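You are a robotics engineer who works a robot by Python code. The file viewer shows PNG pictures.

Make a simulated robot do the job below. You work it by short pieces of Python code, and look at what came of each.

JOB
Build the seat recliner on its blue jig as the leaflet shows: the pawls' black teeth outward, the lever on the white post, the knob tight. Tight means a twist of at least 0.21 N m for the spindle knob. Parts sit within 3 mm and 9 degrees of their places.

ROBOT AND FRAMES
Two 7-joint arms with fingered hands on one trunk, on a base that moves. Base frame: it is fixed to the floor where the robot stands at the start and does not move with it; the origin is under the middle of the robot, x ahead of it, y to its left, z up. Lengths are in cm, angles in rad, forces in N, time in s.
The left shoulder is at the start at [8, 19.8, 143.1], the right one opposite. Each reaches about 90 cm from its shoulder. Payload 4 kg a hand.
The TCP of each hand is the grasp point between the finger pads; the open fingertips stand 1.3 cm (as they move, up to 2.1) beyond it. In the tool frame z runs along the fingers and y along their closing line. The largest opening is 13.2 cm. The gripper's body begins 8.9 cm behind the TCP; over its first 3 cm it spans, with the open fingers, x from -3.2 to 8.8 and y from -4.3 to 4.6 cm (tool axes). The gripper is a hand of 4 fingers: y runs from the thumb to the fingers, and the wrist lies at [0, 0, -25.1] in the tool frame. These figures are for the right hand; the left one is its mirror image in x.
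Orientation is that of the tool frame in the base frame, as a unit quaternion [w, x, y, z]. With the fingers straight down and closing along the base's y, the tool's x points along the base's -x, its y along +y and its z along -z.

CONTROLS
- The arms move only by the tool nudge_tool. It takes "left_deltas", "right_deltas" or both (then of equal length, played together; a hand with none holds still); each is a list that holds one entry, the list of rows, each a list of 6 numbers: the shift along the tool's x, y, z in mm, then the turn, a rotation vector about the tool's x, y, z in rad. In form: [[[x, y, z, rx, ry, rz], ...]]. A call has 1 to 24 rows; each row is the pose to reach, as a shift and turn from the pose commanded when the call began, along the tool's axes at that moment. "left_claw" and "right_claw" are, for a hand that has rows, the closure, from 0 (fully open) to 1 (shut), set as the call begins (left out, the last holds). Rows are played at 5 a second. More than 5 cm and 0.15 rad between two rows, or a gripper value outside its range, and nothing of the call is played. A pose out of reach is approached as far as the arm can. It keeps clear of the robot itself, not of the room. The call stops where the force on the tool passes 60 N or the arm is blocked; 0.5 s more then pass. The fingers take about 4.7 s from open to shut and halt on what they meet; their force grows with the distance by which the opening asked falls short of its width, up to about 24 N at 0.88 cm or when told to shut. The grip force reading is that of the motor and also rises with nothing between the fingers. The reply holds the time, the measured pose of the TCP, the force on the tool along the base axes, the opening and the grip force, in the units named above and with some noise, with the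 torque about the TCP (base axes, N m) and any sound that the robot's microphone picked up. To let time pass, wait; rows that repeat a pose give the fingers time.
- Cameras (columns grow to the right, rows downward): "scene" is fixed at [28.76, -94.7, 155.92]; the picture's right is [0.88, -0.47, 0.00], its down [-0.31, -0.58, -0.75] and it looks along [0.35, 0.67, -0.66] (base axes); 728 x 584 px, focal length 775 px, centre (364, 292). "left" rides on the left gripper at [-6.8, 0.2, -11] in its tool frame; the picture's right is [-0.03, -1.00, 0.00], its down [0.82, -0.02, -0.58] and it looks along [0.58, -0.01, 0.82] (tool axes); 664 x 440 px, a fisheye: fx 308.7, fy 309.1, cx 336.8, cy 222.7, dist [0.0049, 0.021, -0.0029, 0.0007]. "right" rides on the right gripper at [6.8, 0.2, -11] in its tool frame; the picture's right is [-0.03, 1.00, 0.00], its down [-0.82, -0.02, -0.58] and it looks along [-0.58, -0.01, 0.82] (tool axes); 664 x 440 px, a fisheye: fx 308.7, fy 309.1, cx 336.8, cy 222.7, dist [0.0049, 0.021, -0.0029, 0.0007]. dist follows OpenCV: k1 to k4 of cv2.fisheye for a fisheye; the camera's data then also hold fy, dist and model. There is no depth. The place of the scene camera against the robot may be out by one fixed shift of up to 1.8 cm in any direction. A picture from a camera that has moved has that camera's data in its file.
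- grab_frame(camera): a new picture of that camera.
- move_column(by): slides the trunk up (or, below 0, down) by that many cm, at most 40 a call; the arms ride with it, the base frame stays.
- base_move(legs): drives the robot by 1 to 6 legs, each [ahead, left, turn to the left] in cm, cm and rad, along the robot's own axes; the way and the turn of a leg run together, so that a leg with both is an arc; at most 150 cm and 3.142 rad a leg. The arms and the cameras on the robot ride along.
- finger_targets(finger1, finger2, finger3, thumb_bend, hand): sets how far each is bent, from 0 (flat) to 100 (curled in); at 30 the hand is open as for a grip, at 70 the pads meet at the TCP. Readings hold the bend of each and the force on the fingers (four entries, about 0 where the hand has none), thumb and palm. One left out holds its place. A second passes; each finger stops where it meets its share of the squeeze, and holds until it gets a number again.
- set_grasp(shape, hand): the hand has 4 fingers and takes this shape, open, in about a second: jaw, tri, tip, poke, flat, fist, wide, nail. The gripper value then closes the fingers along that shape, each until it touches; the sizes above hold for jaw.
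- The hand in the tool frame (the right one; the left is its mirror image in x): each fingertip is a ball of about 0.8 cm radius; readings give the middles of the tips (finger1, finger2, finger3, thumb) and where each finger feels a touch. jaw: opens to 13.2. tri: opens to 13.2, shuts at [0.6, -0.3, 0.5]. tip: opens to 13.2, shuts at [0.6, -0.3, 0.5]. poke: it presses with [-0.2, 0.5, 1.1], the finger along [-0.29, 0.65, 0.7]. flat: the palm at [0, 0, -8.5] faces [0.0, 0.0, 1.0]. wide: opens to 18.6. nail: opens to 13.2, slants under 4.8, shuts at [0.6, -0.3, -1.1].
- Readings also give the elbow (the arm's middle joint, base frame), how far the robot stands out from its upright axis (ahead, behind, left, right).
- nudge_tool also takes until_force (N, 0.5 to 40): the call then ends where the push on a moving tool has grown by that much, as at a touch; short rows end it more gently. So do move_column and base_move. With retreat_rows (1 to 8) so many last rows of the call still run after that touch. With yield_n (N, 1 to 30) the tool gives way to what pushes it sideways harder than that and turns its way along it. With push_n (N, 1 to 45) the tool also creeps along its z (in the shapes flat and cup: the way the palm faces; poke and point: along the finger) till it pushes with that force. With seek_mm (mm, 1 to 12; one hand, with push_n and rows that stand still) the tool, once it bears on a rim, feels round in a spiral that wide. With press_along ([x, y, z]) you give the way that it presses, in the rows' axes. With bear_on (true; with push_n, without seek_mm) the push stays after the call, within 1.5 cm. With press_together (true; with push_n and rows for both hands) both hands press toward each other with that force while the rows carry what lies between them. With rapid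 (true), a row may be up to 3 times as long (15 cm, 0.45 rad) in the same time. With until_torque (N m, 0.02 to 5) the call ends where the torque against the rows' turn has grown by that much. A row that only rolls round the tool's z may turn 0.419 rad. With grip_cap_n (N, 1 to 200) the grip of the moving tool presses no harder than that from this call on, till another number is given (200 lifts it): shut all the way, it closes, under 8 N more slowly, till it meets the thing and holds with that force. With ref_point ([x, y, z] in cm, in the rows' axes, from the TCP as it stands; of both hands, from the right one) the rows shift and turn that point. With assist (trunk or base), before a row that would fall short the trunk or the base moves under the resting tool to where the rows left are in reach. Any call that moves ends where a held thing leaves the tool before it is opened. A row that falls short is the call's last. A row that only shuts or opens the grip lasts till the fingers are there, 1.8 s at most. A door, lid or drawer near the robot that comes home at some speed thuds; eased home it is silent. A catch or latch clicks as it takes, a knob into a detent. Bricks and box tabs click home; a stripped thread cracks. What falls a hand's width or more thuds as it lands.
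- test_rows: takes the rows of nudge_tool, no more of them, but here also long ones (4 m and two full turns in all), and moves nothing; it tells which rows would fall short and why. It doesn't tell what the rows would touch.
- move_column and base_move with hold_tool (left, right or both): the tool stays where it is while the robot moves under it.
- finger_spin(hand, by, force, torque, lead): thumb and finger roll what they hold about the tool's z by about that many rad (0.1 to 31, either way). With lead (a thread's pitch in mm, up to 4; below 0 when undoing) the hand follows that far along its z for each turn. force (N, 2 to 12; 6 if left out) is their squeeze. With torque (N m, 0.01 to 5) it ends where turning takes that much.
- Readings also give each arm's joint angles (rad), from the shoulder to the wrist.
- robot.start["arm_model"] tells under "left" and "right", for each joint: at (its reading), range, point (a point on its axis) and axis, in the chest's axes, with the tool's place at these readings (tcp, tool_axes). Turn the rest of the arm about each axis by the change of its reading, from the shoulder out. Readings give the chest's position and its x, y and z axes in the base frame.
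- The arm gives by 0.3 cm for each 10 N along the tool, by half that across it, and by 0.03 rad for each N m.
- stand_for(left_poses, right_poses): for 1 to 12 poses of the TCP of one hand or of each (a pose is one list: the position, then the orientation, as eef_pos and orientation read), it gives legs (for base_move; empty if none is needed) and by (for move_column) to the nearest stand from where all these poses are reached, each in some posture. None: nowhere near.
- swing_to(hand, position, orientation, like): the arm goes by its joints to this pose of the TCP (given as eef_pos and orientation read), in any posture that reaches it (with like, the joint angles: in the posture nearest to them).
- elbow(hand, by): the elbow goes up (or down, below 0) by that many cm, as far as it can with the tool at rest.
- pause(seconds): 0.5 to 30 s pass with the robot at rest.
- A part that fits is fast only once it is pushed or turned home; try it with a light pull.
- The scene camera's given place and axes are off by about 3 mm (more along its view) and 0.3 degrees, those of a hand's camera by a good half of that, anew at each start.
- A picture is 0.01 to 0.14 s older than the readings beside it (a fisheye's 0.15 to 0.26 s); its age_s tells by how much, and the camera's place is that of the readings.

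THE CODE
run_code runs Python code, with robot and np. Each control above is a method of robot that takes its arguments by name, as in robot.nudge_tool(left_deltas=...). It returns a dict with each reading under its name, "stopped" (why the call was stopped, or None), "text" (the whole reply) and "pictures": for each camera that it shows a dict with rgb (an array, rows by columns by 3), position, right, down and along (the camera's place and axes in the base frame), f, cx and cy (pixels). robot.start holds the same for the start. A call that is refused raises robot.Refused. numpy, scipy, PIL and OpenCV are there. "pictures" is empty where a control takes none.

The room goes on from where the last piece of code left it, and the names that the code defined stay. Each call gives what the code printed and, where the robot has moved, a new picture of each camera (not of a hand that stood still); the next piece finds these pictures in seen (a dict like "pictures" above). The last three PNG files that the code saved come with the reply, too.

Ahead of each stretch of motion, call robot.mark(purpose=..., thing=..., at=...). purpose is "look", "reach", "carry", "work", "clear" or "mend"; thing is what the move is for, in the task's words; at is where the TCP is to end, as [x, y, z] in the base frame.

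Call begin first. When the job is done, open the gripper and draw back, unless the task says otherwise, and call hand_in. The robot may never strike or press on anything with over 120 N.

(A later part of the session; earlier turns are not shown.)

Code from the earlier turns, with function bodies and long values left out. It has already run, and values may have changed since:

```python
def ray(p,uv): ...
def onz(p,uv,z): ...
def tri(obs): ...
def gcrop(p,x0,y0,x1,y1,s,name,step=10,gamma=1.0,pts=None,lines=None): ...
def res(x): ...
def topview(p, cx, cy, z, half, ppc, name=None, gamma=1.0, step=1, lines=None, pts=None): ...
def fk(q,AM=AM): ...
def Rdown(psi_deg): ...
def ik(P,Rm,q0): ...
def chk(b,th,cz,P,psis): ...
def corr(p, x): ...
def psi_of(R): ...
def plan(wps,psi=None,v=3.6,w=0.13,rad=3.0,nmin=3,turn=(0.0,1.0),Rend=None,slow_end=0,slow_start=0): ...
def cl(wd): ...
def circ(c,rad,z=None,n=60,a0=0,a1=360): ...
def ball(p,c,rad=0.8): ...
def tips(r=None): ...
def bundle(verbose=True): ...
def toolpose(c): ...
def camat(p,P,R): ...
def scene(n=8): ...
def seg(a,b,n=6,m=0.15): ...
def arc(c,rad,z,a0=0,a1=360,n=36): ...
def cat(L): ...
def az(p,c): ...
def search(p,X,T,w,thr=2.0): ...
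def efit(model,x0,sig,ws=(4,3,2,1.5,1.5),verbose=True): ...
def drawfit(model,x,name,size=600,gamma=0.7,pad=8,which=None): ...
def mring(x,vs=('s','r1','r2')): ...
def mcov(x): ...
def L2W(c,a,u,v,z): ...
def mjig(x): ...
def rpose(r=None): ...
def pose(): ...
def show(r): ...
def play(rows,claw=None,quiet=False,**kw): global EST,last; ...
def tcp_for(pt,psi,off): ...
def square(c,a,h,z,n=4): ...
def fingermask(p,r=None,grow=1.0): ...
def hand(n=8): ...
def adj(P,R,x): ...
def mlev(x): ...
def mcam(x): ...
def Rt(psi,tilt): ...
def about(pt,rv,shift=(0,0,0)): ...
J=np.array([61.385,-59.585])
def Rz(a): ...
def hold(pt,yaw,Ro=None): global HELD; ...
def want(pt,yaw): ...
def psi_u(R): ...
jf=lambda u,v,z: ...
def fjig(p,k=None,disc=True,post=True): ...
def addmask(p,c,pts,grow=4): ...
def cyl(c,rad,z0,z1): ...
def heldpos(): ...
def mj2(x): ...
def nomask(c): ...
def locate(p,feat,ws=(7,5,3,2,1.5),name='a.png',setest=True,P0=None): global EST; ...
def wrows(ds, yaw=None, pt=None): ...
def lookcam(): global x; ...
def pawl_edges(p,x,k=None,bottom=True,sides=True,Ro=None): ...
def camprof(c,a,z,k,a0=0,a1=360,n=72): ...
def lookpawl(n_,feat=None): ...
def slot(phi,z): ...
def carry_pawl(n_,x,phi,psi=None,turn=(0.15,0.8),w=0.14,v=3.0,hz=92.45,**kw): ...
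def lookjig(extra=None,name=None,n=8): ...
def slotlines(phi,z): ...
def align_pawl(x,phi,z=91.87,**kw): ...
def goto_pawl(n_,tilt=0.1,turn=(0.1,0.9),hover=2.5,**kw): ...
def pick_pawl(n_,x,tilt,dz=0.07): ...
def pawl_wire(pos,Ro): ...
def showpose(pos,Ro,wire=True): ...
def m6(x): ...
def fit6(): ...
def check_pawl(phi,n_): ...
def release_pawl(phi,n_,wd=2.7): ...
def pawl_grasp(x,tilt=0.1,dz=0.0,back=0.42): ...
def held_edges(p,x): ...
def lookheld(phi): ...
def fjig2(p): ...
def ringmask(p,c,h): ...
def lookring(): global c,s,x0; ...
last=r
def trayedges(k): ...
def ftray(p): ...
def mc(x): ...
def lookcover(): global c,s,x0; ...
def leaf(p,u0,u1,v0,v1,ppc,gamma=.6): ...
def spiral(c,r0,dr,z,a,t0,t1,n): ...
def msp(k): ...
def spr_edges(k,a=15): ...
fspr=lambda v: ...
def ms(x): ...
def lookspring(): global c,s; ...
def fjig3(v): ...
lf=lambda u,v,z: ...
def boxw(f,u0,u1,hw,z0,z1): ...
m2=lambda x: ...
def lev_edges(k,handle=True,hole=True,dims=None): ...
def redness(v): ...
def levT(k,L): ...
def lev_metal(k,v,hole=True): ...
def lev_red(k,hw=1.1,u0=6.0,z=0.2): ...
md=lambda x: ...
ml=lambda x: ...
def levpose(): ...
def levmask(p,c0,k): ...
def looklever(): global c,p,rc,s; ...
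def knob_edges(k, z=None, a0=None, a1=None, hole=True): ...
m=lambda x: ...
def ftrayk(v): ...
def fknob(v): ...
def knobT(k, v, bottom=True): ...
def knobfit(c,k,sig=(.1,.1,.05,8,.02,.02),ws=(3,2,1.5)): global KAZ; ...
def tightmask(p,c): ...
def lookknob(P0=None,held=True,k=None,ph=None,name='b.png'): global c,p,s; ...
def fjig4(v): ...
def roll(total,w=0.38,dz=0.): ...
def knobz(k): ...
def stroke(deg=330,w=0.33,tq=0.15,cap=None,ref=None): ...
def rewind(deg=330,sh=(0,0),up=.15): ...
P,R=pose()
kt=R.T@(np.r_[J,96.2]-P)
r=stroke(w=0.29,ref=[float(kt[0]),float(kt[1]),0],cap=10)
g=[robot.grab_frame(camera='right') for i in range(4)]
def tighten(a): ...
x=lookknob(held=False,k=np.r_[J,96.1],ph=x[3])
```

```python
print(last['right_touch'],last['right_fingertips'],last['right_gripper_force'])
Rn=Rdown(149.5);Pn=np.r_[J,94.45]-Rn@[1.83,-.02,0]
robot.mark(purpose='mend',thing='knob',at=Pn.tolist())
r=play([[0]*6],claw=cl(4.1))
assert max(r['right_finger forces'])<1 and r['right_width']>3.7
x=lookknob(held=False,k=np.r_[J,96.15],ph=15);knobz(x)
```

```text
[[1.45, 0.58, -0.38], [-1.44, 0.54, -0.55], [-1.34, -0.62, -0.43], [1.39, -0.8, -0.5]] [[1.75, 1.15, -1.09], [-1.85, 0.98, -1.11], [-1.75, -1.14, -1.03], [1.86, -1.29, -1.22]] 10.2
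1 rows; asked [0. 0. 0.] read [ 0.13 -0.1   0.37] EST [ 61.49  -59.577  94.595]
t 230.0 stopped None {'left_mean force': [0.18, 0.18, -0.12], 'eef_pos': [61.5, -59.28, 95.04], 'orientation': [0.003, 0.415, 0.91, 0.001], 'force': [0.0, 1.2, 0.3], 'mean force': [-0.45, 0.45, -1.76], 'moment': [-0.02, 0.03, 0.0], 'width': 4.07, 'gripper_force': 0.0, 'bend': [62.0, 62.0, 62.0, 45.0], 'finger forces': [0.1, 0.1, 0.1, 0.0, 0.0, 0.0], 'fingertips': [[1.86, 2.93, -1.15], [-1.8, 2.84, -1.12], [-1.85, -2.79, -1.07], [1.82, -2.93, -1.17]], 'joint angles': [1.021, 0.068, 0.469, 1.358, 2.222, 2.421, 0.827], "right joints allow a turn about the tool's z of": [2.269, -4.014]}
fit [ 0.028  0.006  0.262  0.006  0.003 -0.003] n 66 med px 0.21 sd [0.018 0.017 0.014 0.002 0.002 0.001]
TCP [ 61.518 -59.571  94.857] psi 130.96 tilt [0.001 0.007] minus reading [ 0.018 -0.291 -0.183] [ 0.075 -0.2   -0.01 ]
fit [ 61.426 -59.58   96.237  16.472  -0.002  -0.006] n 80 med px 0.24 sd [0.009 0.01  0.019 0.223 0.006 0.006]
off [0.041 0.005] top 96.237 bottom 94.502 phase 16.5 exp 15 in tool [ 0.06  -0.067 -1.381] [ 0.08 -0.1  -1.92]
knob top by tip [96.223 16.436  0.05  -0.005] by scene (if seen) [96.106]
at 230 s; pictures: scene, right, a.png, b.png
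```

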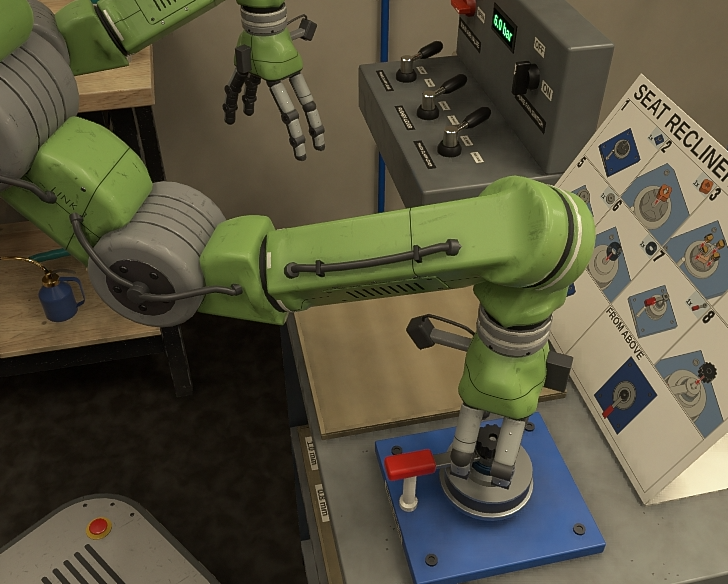

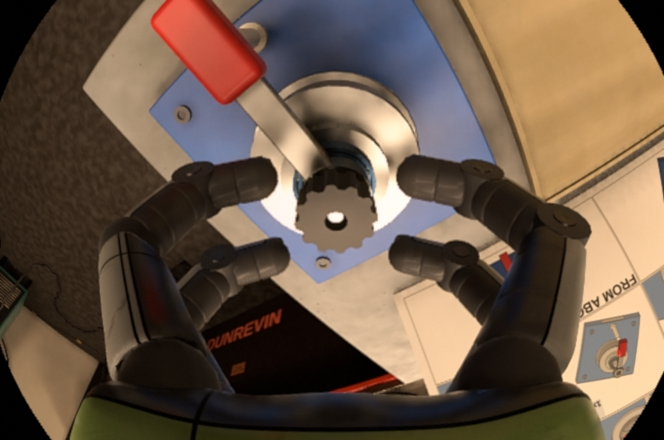

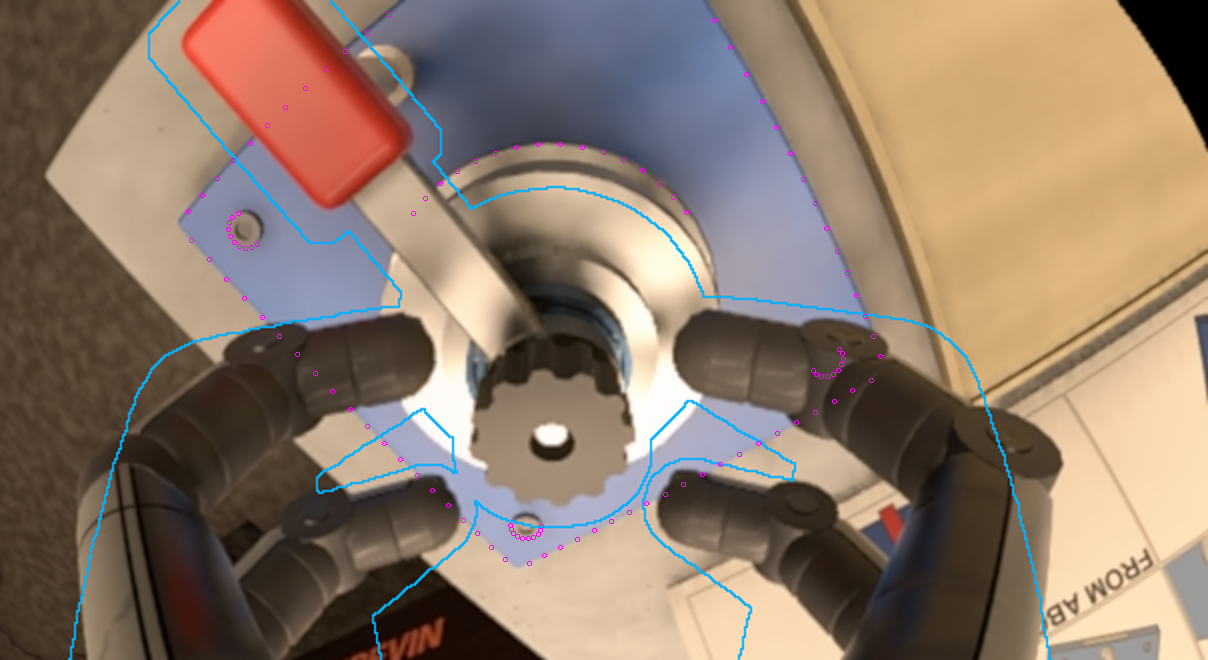

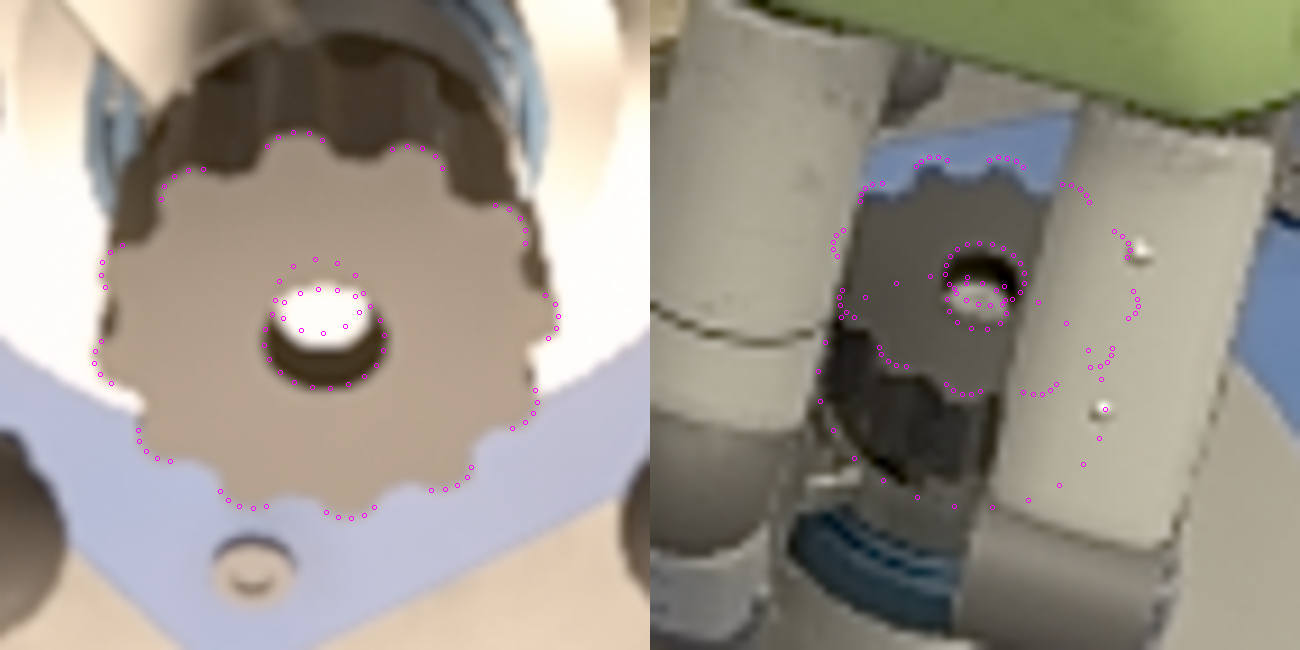

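```python
PH0=x[3]
P,R=pose()
Rn=Rz(151.5-psi_of(R))@R;Pn=np.r_[J+[.03,0],P[2]-.42]-Rn@[1.83,-.02,0]
rows=plan([Pn],psi=151.5,Rend=Rn,v=.8,w=.13);rows+=[rows[-1]]
r=play(rows,until_force=5)
x=lookknob(held=False,k=np.r_[J,96.15],ph=PH0)
P,R=pose();kt=R.T@(x[:3]-P);print(kt)
assert abs(kt[0]-1.83)<.2 and abs(kt[1])<.25 and -2.0<kt[2]<-1.5
r=play([[0]*6],claw=1,grip_cap_n=20)
```

```text
7 rows; asked [ 1.515 -0.87  -0.428] read [ 1.36 -0.95 -0.57] EST [ 63.033 -60.441  94.429]
t 231.7 stopped None {'eef_pos': [62.86, -60.23, 94.47], 'orientation': [-0.001, 0.246, 0.969, 0.002], 'force': [0.7, 0.1, -0.2], 'moment': [-0.01, -0.01, 0.0], 'width': 4.03, 'gripper_force': 0.0, 'bend': [62.0, 62.0, 62.0, 45.0], 'finger forces': [0.0, 0.0, 0.1, 0.0, 0.0, 0.0], 'fingertips': [[1.86, 2.93, -1.15], [-1.8, 2.84, -1.12], [-1.85, -2.79, -1.07], [1.82, -2.93, -1.17]], 'joint angles': [1.016, 0.126, 0.468, 1.262, 2.267, 2.354, 0.52], "right joints allow a turn about the tool's z of": [2.443, -3.665]}
fit [-0.075 -0.045 -0.242 -0.001 -0.    -0.002] n 57 med px 0.12 sd [0.015 0.017 0.009 0.002 0.001 0.001]
TCP [ 62.958 -60.486  94.187] psi 151.36 tilt [-0.001  0.001] minus reading [ 0.098 -0.256 -0.283] [ 0.083 -0.159 -0.199]
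fit [ 61.384 -59.546  96.149  16.423  -0.008   0.004] n 78 med px 0.23 sd [0.009 0.006 0.017 0.217 0.007 0.006]
off [-0.001  0.039] top 96.149 bottom 94.414 phase 16.4 exp 16.5 in tool [ 1.835  0.072 -1.959] [ 0.08 -0.1  -1.92]
[ 1.835  0.072 -1.959]
1 rows; asked [0. 0. 0.] read [-0.1   0.14 -0.09] EST [ 62.958 -60.486  94.187]
t 234.1 stopped None {'left_mean force': [-0.09, 0.12, -0.02], 'eef_pos': [62.76, -60.09, 94.38], 'orientation': [-0.001, 0.246, 0.969, 0.002], 'force': [-2.6, -0.6, 0.5], 'mean force': [-0.21, 0.24, 0.04], 'moment': [-0.01, -0.03, -0.06], 'width': 1.29, 'gripper_force': 19.9, 'bend': [68.0, 76.0, 76.0, 52.0], 'finger forces': [18.3, 0.0, 0.0, 0.0, 19.9, 0.1], 'fingertips': [[1.76, 2.08, -1.13], [-1.84, 0.5, -1.21], [-1.79, -0.61, -1.19], [1.79, -1.87, -1.14]], 'touch': [[1.78, 1.61, -1.14], None, None, [1.68, -1.51, -1.15]], 'joint angles': [1.016, 0.122, 0.468, 1.265, 2.267, 2.353, 0.522], "right joints allow a turn about the tool's z of": [2.443, -3.665]}
at 234 s; pictures: scene, right, a.png, b.png
```

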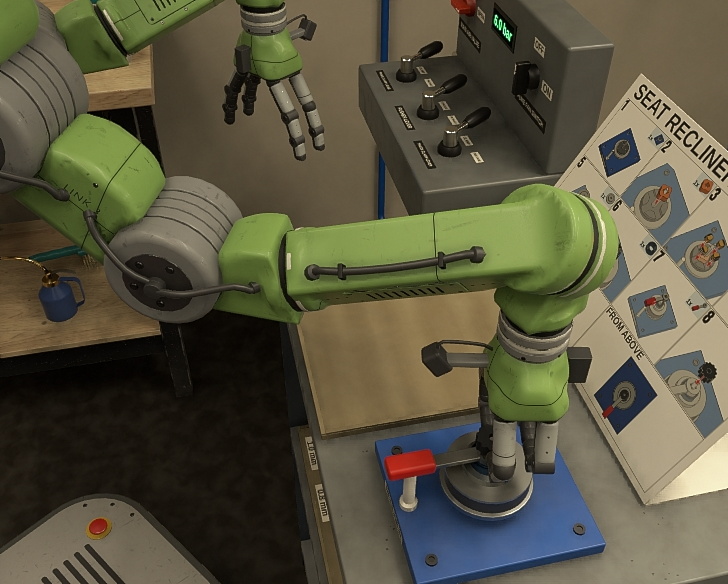

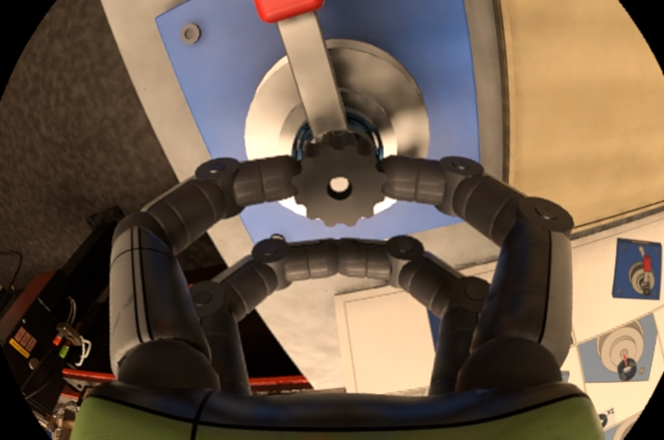

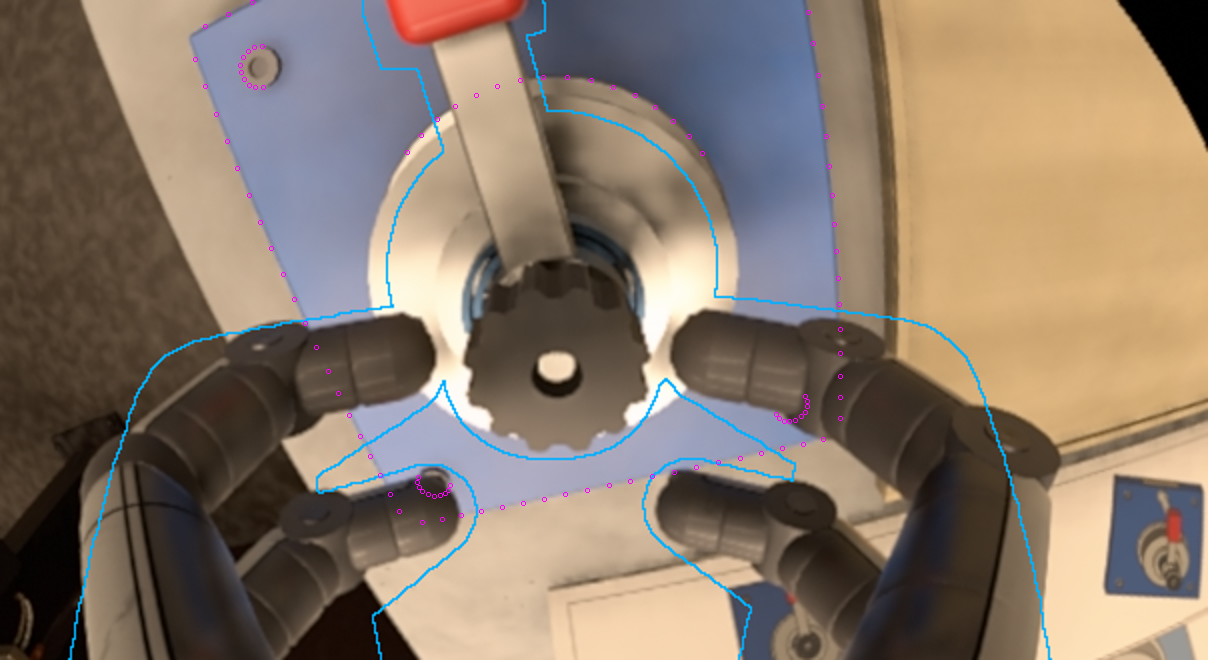

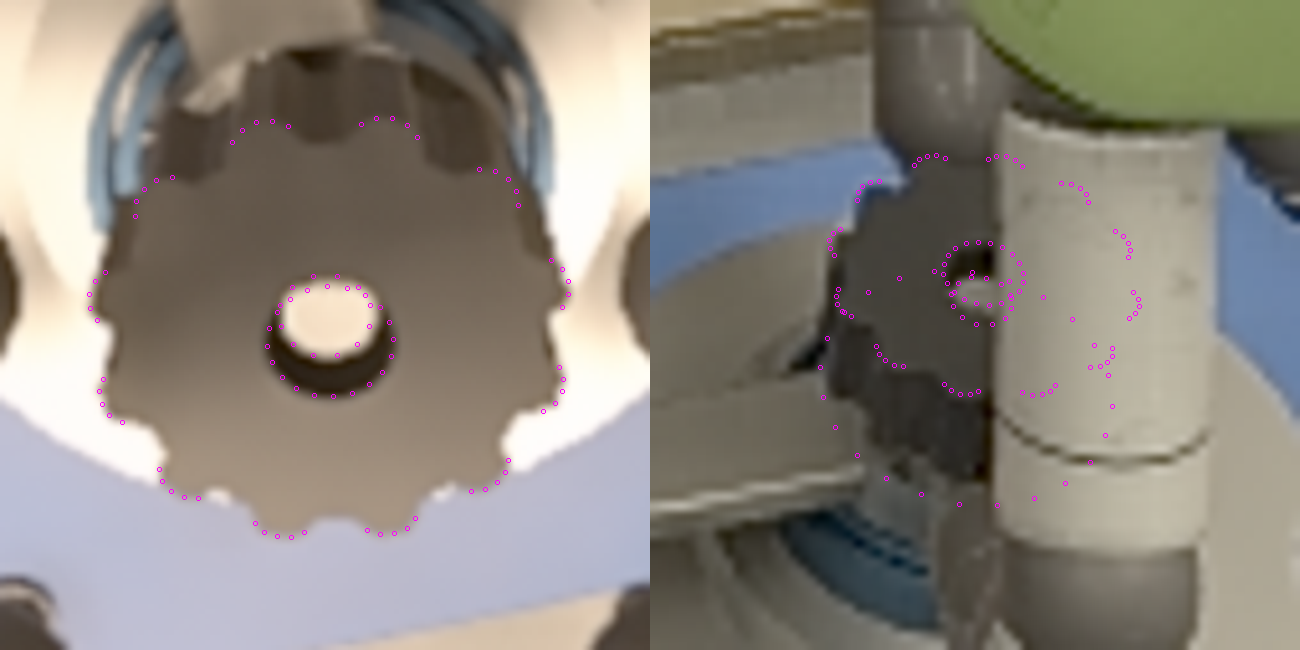

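```python
KREF=np.array([1.83,.07,0])
def tighten(a,w=0.04):
    n=max(2,int(np.ceil(a/w)))
    rows=[[0,0,0,0,0,a*(i+1)/n] for i in range(n)];rows+=[rows[-1]]*2
    r=play(rows,quiet=True,ref_point=KREF.tolist())
    R=rpose()[1];arm=-(R@KREF)/100;F=np.array(r.get('right_mean force',r['right_force']))
    mz=r['right_moment'][2]+np.cross(arm,F)[2]
    print(round(a,3),'psi',round(psi_of(R),1),'M',r['right_moment'],'F',r['right_force'],F,'twist about spindle',round(mz,3),r['right_finger forces'],r['right_touch'],r['stopped'],r['text'].split('chest axes')[1].split('\n')[1:])
    return mz
mz=tighten(0.16)
x=lookknob(held=False,k=np.r_[J,96.15],ph=PH0-6)
```

```text
0.16 psi 142.7 M [-0.01, 0.01, 0.25] F [-2.7, 0.4, 0.5] [-2.52 -0.18 -0.25] twist about spindle 0.218 [18.8, 0.1, 0.0, 0.1, 19.9, 0.1] [[1.74, 1.55, -1.16], None, None, [1.63, -1.51, -1.11]] None []
fit [-0.181 -0.257  0.117  0.01   0.003 -0.003] n 51 med px 0.24 sd [0.023 0.021 0.015 0.002 0.002 0.001]
TCP [ 62.777 -60.743  94.303] psi 142.64 tilt [0.003 0.008] minus reading [ 0.007 -0.353 -0.207] [ 0.026 -0.176  0.005]
fit [ 61.418 -59.611  96.239  15.917  -0.003  -0.003] n 79 med px 0.22 sd [0.008 0.006 0.018 0.193 0.006 0.006]
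off [ 0.033 -0.026] top 96.239 bottom 94.504 phase 15.9 exp 10.5 in tool [ 1.773  0.091 -1.93 ] [ 0.08 -0.1  -1.92]
at 236 s; pictures: scene, right, a.png, b.png
```

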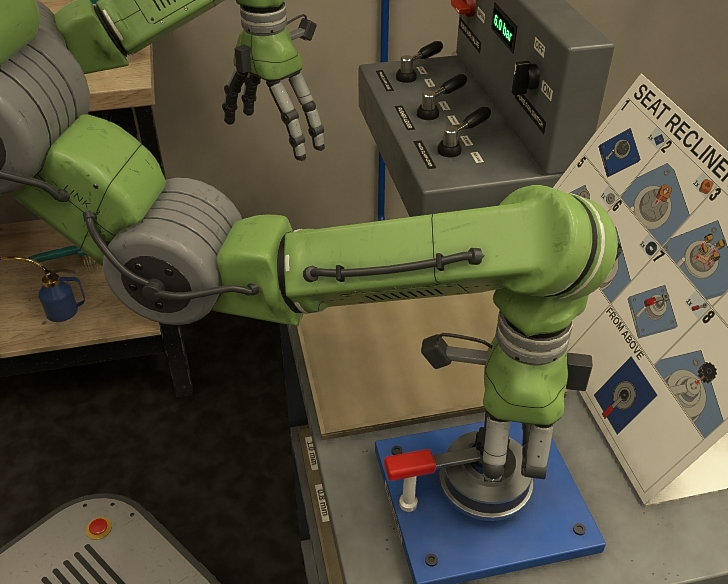

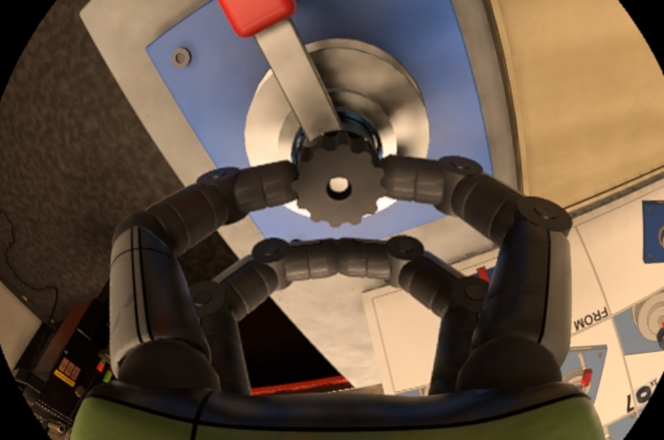

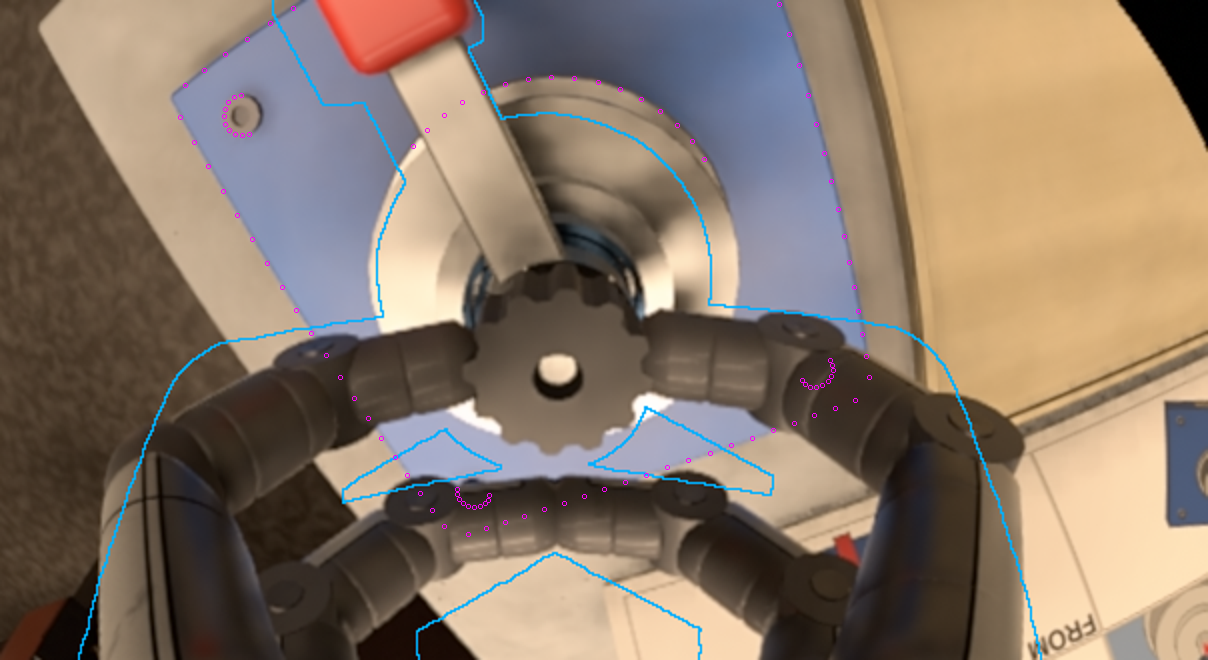

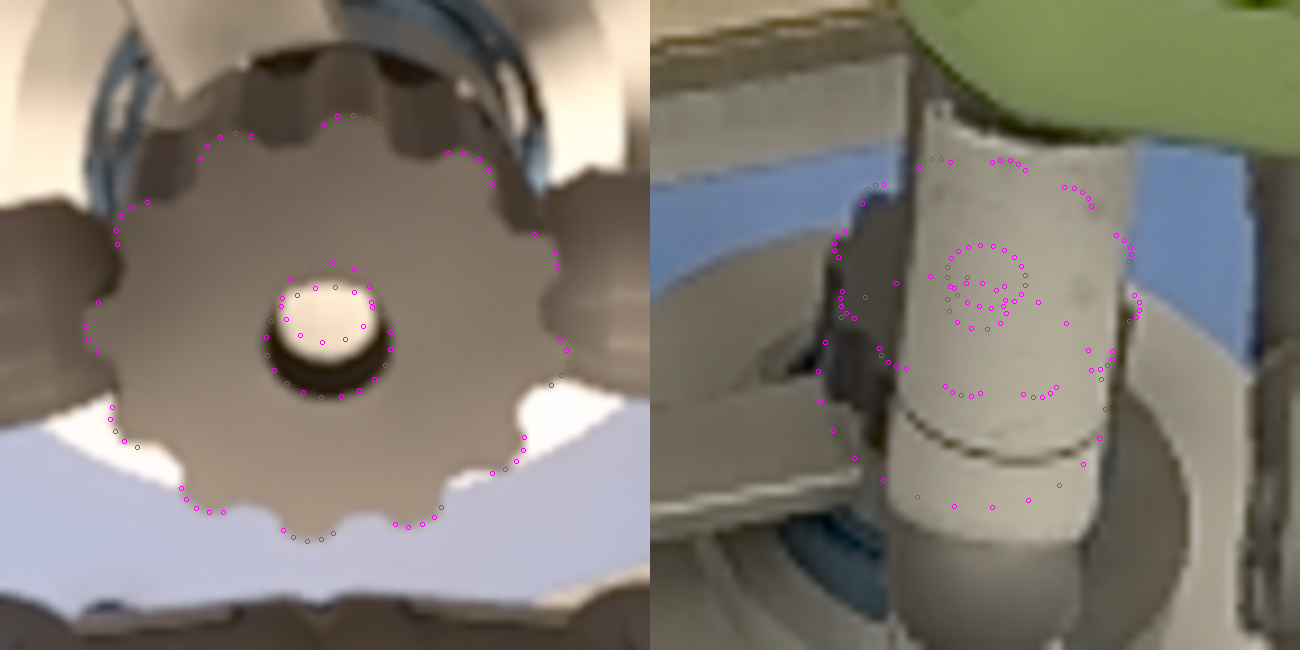

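```python
mz=tighten(0.10)
x=lookknob(held=False,k=np.r_[J,96.15],ph=PH0-2)
```

```text
0.1 psi 137.4 M [0.01, 0.0, 0.25] F [1.3, -0.3, -0.4] [-0.32 -1.31 -0.05] twist about spindle 0.229 [19.3, 0.0, 0.1, 0.0, 19.8, 0.0] [[1.81, 1.61, -1.13], None, None, [1.86, -1.5, -1.08]] None []
fit [-0.091 -0.188 -0.056  0.011  0.     0.001] n 51 med px 0.18 sd [0.02  0.02  0.017 0.002 0.002 0.001]
TCP [ 62.686 -60.932  94.248] psi 137.46 tilt [0.002 0.011] minus reading [ 0.156 -0.312 -0.292] [-0.041 -0.222 -0.091]
fit [ 61.391 -59.623  96.251  13.401  -0.003  -0.002] n 79 med px 0.29 sd [0.007 0.007 0.018 0.193 0.006 0.007]
off [ 0.006 -0.038] top 96.251 bottom 94.516 phase 13.4 exp 14.5 in tool [ 1.851  0.107 -1.991] [ 0.08 -0.1  -1.92]
at 237 s; pictures: scene, right, a.png, b.png
```

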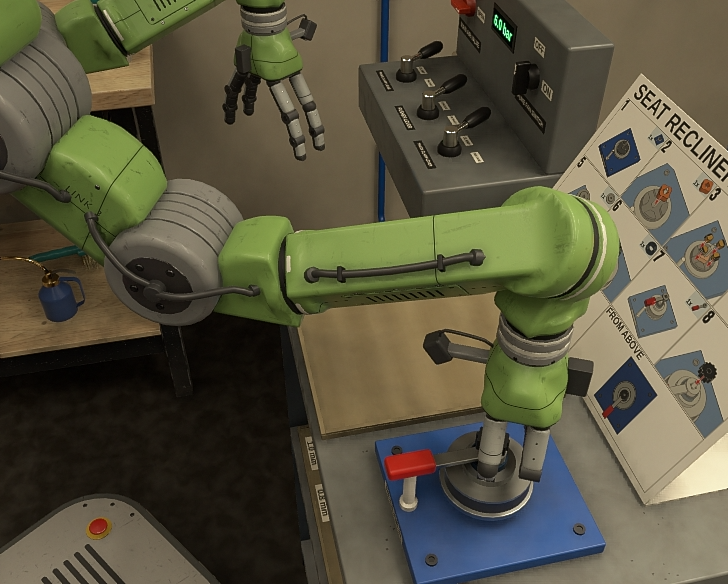

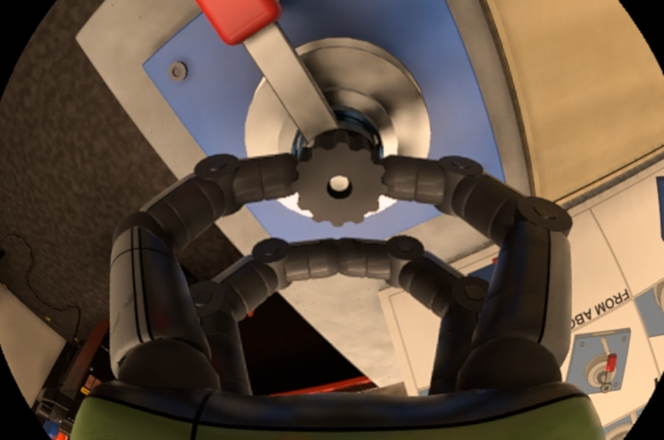

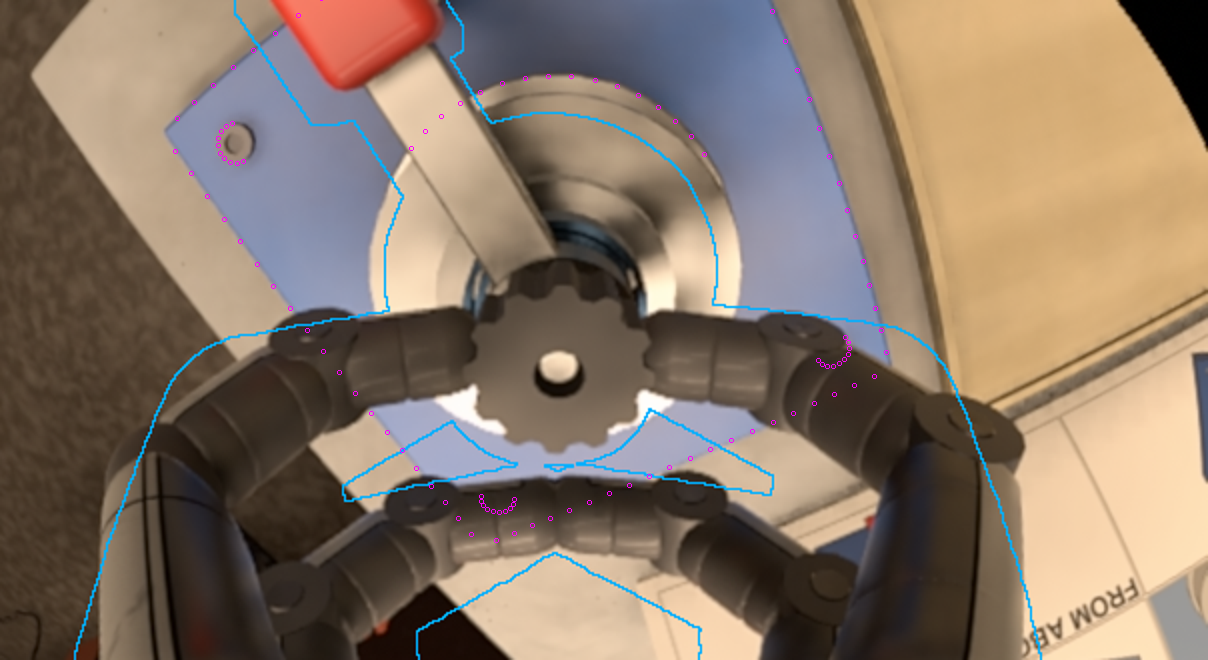

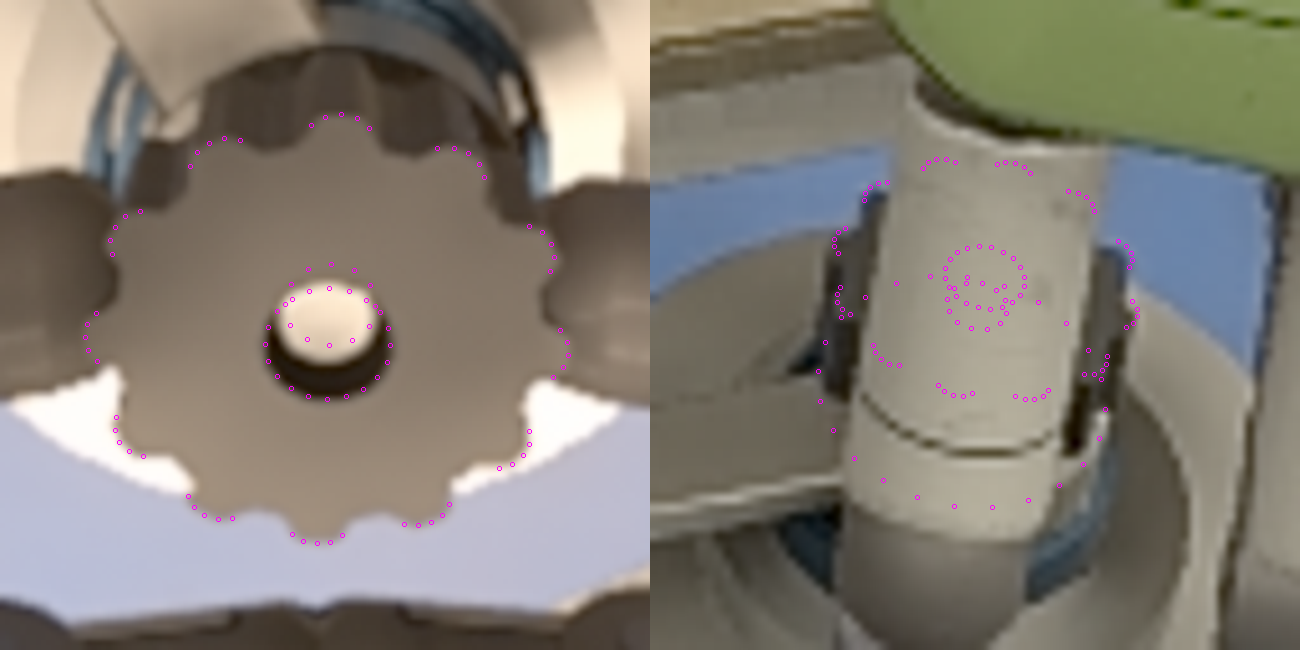

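```python
def tighten(a,w=0.04,**kw):
    n=max(2,int(np.ceil(a/w)))
    rows=[[0,0,0,0,0,a*(i+1)/n] for i in range(n)];rows+=[rows[-1]]*2
    r=play(rows,quiet=True,ref_point=KREF.tolist(),**kw)
    R=rpose()[1];arm=-(R@KREF)/100;F=np.array(r.get('right_mean force',r['right_force']))
    mz=r['right_moment'][2]+np.cross(arm,F)[2]
    print(round(a,3),'psi',round(psi_of(R),1),'M',r['right_moment'],'F',r['right_force'],F,'twist about spindle',round(mz,3),r['right_finger forces'],r['right_touch'],r['stopped'],r['text'].split('chest axes')[1].split('\n')[1:])
    return mz
mz=tighten(0.26,grip_cap_n=24)
x=lookknob(held=False,k=np.r_[J,96.15],ph=4)
```

```text
0.26 psi 122.3 M [-0.02, -0.04, 0.23] F [-6.4, 6.3, 1.7] [-6.44  4.76  1.15] twist about spindle 0.172 [24.1, 0.1, 0.0, 0.1, 24.1, 0.0] [[1.69, 1.64, -1.17], None, None, [1.64, -1.36, -1.11]] None []
fit [-0.666  0.055  0.075  0.005 -0.011  0.   ] n 60 med px 0.28 sd [0.018 0.017 0.014 0.002 0.002 0.001]
TCP [ 62.02  -60.876  94.323] psi 122.27 tilt [0.009 0.008] minus reading [-0.04  -0.306 -0.127] [-0.036 -0.215 -0.062]
fit [ 61.337 -59.595  96.268  10.808  -0.008  -0.015] n 80 med px 0.29 sd [0.006 0.009 0.018 0.201 0.006 0.006]
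off [-0.048 -0.01 ] top 96.268 bottom 94.533 phase 10.8 exp 4 in tool [ 1.452  0.13  -1.941] [ 0.08 -0.1  -1.92]
at 239 s; pictures: scene, right, a.png, b.png
```

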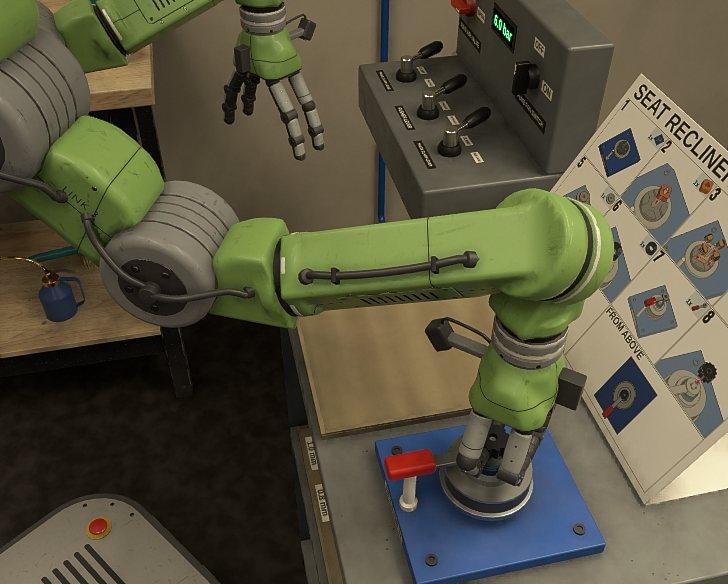

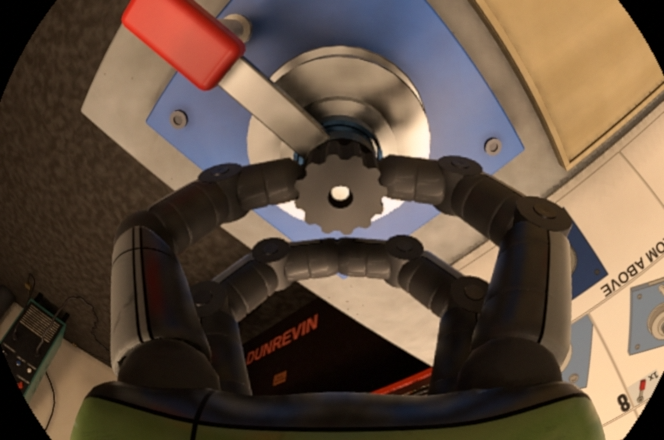

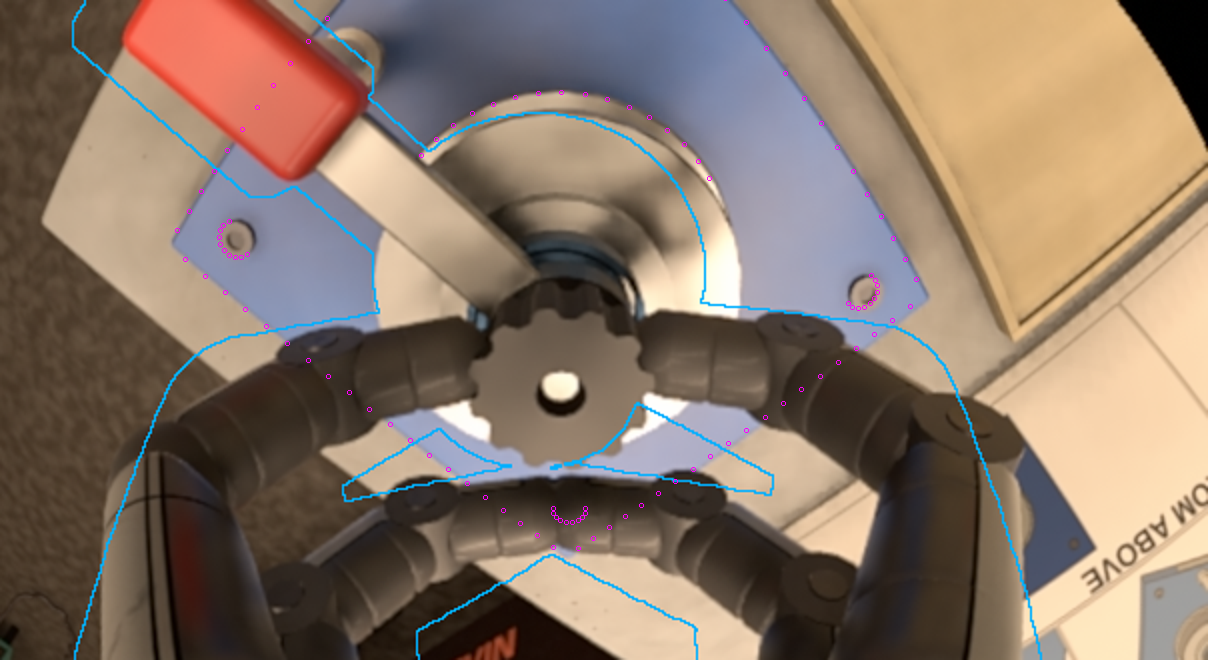

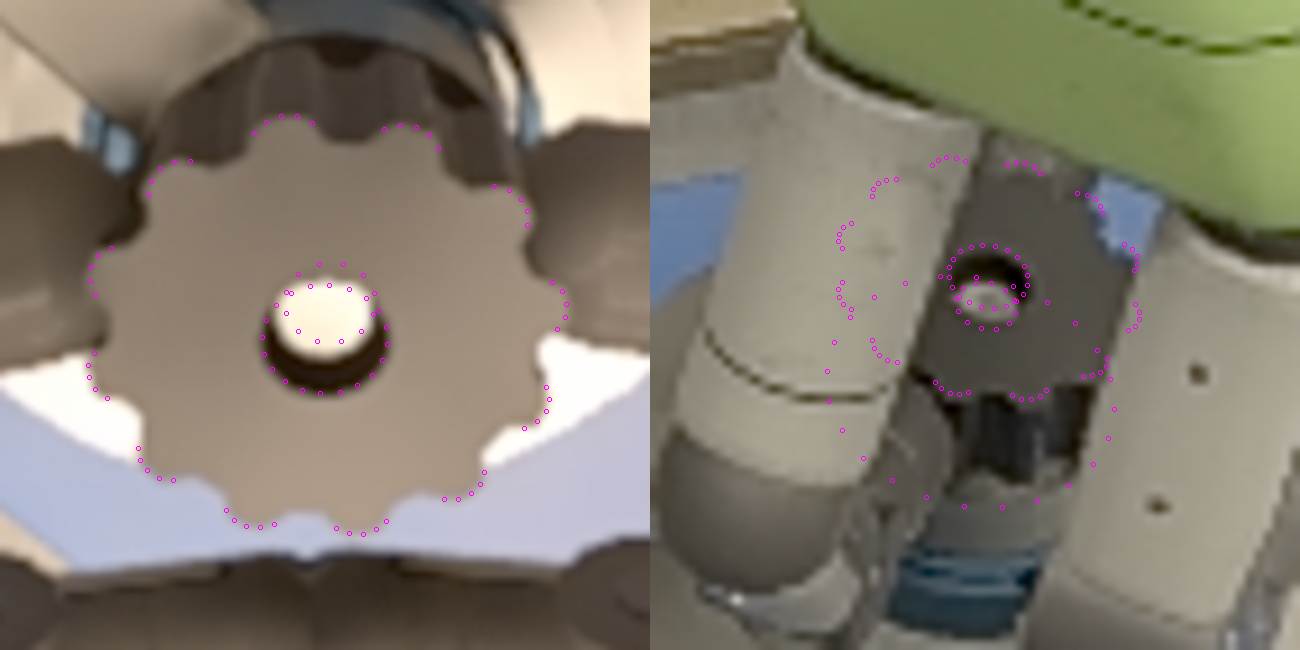

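```python
PH1=x[3]
robot.mark(purpose='mend',thing='knob',at=[*J,94.3])
r=play([[0]*6],claw=cl(3.6))
assert max(r['right_finger forces'])<1 and r['right_width']>3.2
x=lookknob(held=False,k=np.r_[J,96.2],ph=PH1,P0=rpose()[0]+[0,-.3,-.2])
P,R=pose();kt=R.T@(x[:3]-P);print(kt)
sh=(kt-[.03,-.04,-1.97])*10;print(sh)
assert 10<sh[0]<20 and abs(sh[1])<3 and abs(sh[2])<2
rows=[[*(sh*a).tolist(),0,0,0] for a in(.2,.55,.85,1,1)]
r=play(rows,until_force=5)
x=lookknob(held=False,k=np.r_[J,96.2],ph=PH1)
```

```text
1 rows; asked [0. 0. 0.] read [-0.28 -0.06  0.51] EST [ 62.02  -60.876  94.323]
t 243.1 stopped None {'left_mean force': [-0.02, 0.17, -0.17], 'eef_pos': [61.78, -60.63, 94.96], 'orientation': [0.003, 0.486, 0.874, 0.002], 'force': [1.0, 0.3, 0.3], 'mean force': [-0.33, 0.41, 0.45], 'moment': [-0.01, 0.03, -0.01], 'width': 3.76, 'gripper_force': 0.1, 'bend': [63.0, 63.0, 63.0, 49.0], 'finger forces': [0.1, 0.1, 0.0, 0.1, 0.0, 0.1], 'fingertips': [[1.78, 2.62, -1.09], [-1.75, 2.55, -1.05], [-1.87, -2.63, -1.05], [1.74, -2.6, -1.21]], 'joint angles': [1.035, 0.122, 0.431, 1.332, 2.234, 2.402, 0.984], "right joints allow a turn about the tool's z of": [2.094, -4.189]}
fit [ 0.26   0.098 -0.259  0.014  0.004  0.001] n 74 med px 0.27 sd [0.019 0.016 0.013 0.002 0.002 0.001]
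TCP [ 62.04  -60.832  94.501] psi 122.08 tilt [0.002 0.015] minus reading [ 0.26  -0.202 -0.459] [ 0.062 -0.283 -0.373]
fit [ 61.4   -59.641  96.293  11.46   -0.     -0.005] n 80 med px 0.24 sd [0.006 0.009 0.018 0.204 0.006 0.006]
off [ 0.015 -0.056] top 96.293 bottom 94.558 phase 11.5 exp 10.8 in tool [ 1.37   0.107 -1.775] [ 0.08 -0.1  -1.92]
[ 1.37   0.107 -1.775]
[13.396  1.475  1.949]
5 rows; asked [-0.586  1.216 -0.178] read [-0.16  1.04 -0.59] EST [ 61.88  -59.792  93.911]
t 245.0 stopped None {'eef_pos': [61.62, -59.59, 94.37], 'orientation': [0.001, 0.485, 0.875, 0.002], 'force': [-0.3, -0.2, -0.1], 'moment': [0.0, 0.01, -0.03], 'width': 3.76, 'gripper_force': 0.1, 'bend': [63.0, 63.0, 63.0, 49.0], 'finger forces': [0.0, 0.1, 0.0, 0.0, 0.0, 0.0], 'fingertips': [[1.78, 2.62, -1.09], [-1.75, 2.55, -1.05], [-1.87, -2.63, -1.05], [1.74, -2.6, -1.21]], 'joint angles': [1.023, 0.096, 0.426, 1.356, 2.243, 2.393, 1.002], "right joints allow a turn about the tool's z of": [1.92, -4.189]}
fit [-0.251 -0.057  0.329  0.009 -0.003 -0.001] n 70 med px 0.2 sd [0.015 0.014 0.014 0.002 0.002 0.001]
TCP [ 61.63  -59.849  94.24 ] psi 122.01 tilt [0.005 0.011] minus reading [ 0.01  -0.259 -0.13 ] [-0.072 -0.241  0.056]
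fit [ 61.386 -59.588  96.283  11.432  -0.004  -0.003] n 80 med px 0.24 sd [0.007 0.011 0.018 0.211 0.005 0.006]
off [ 0.001 -0.003] top 96.283 bottom 94.548 phase 11.4 exp 10.8 in tool [ 0.364 -0.048 -2.041] [ 0.08 -0.1  -1.92]
at 245 s; pictures: scene, right, left, a.png, b.png
```

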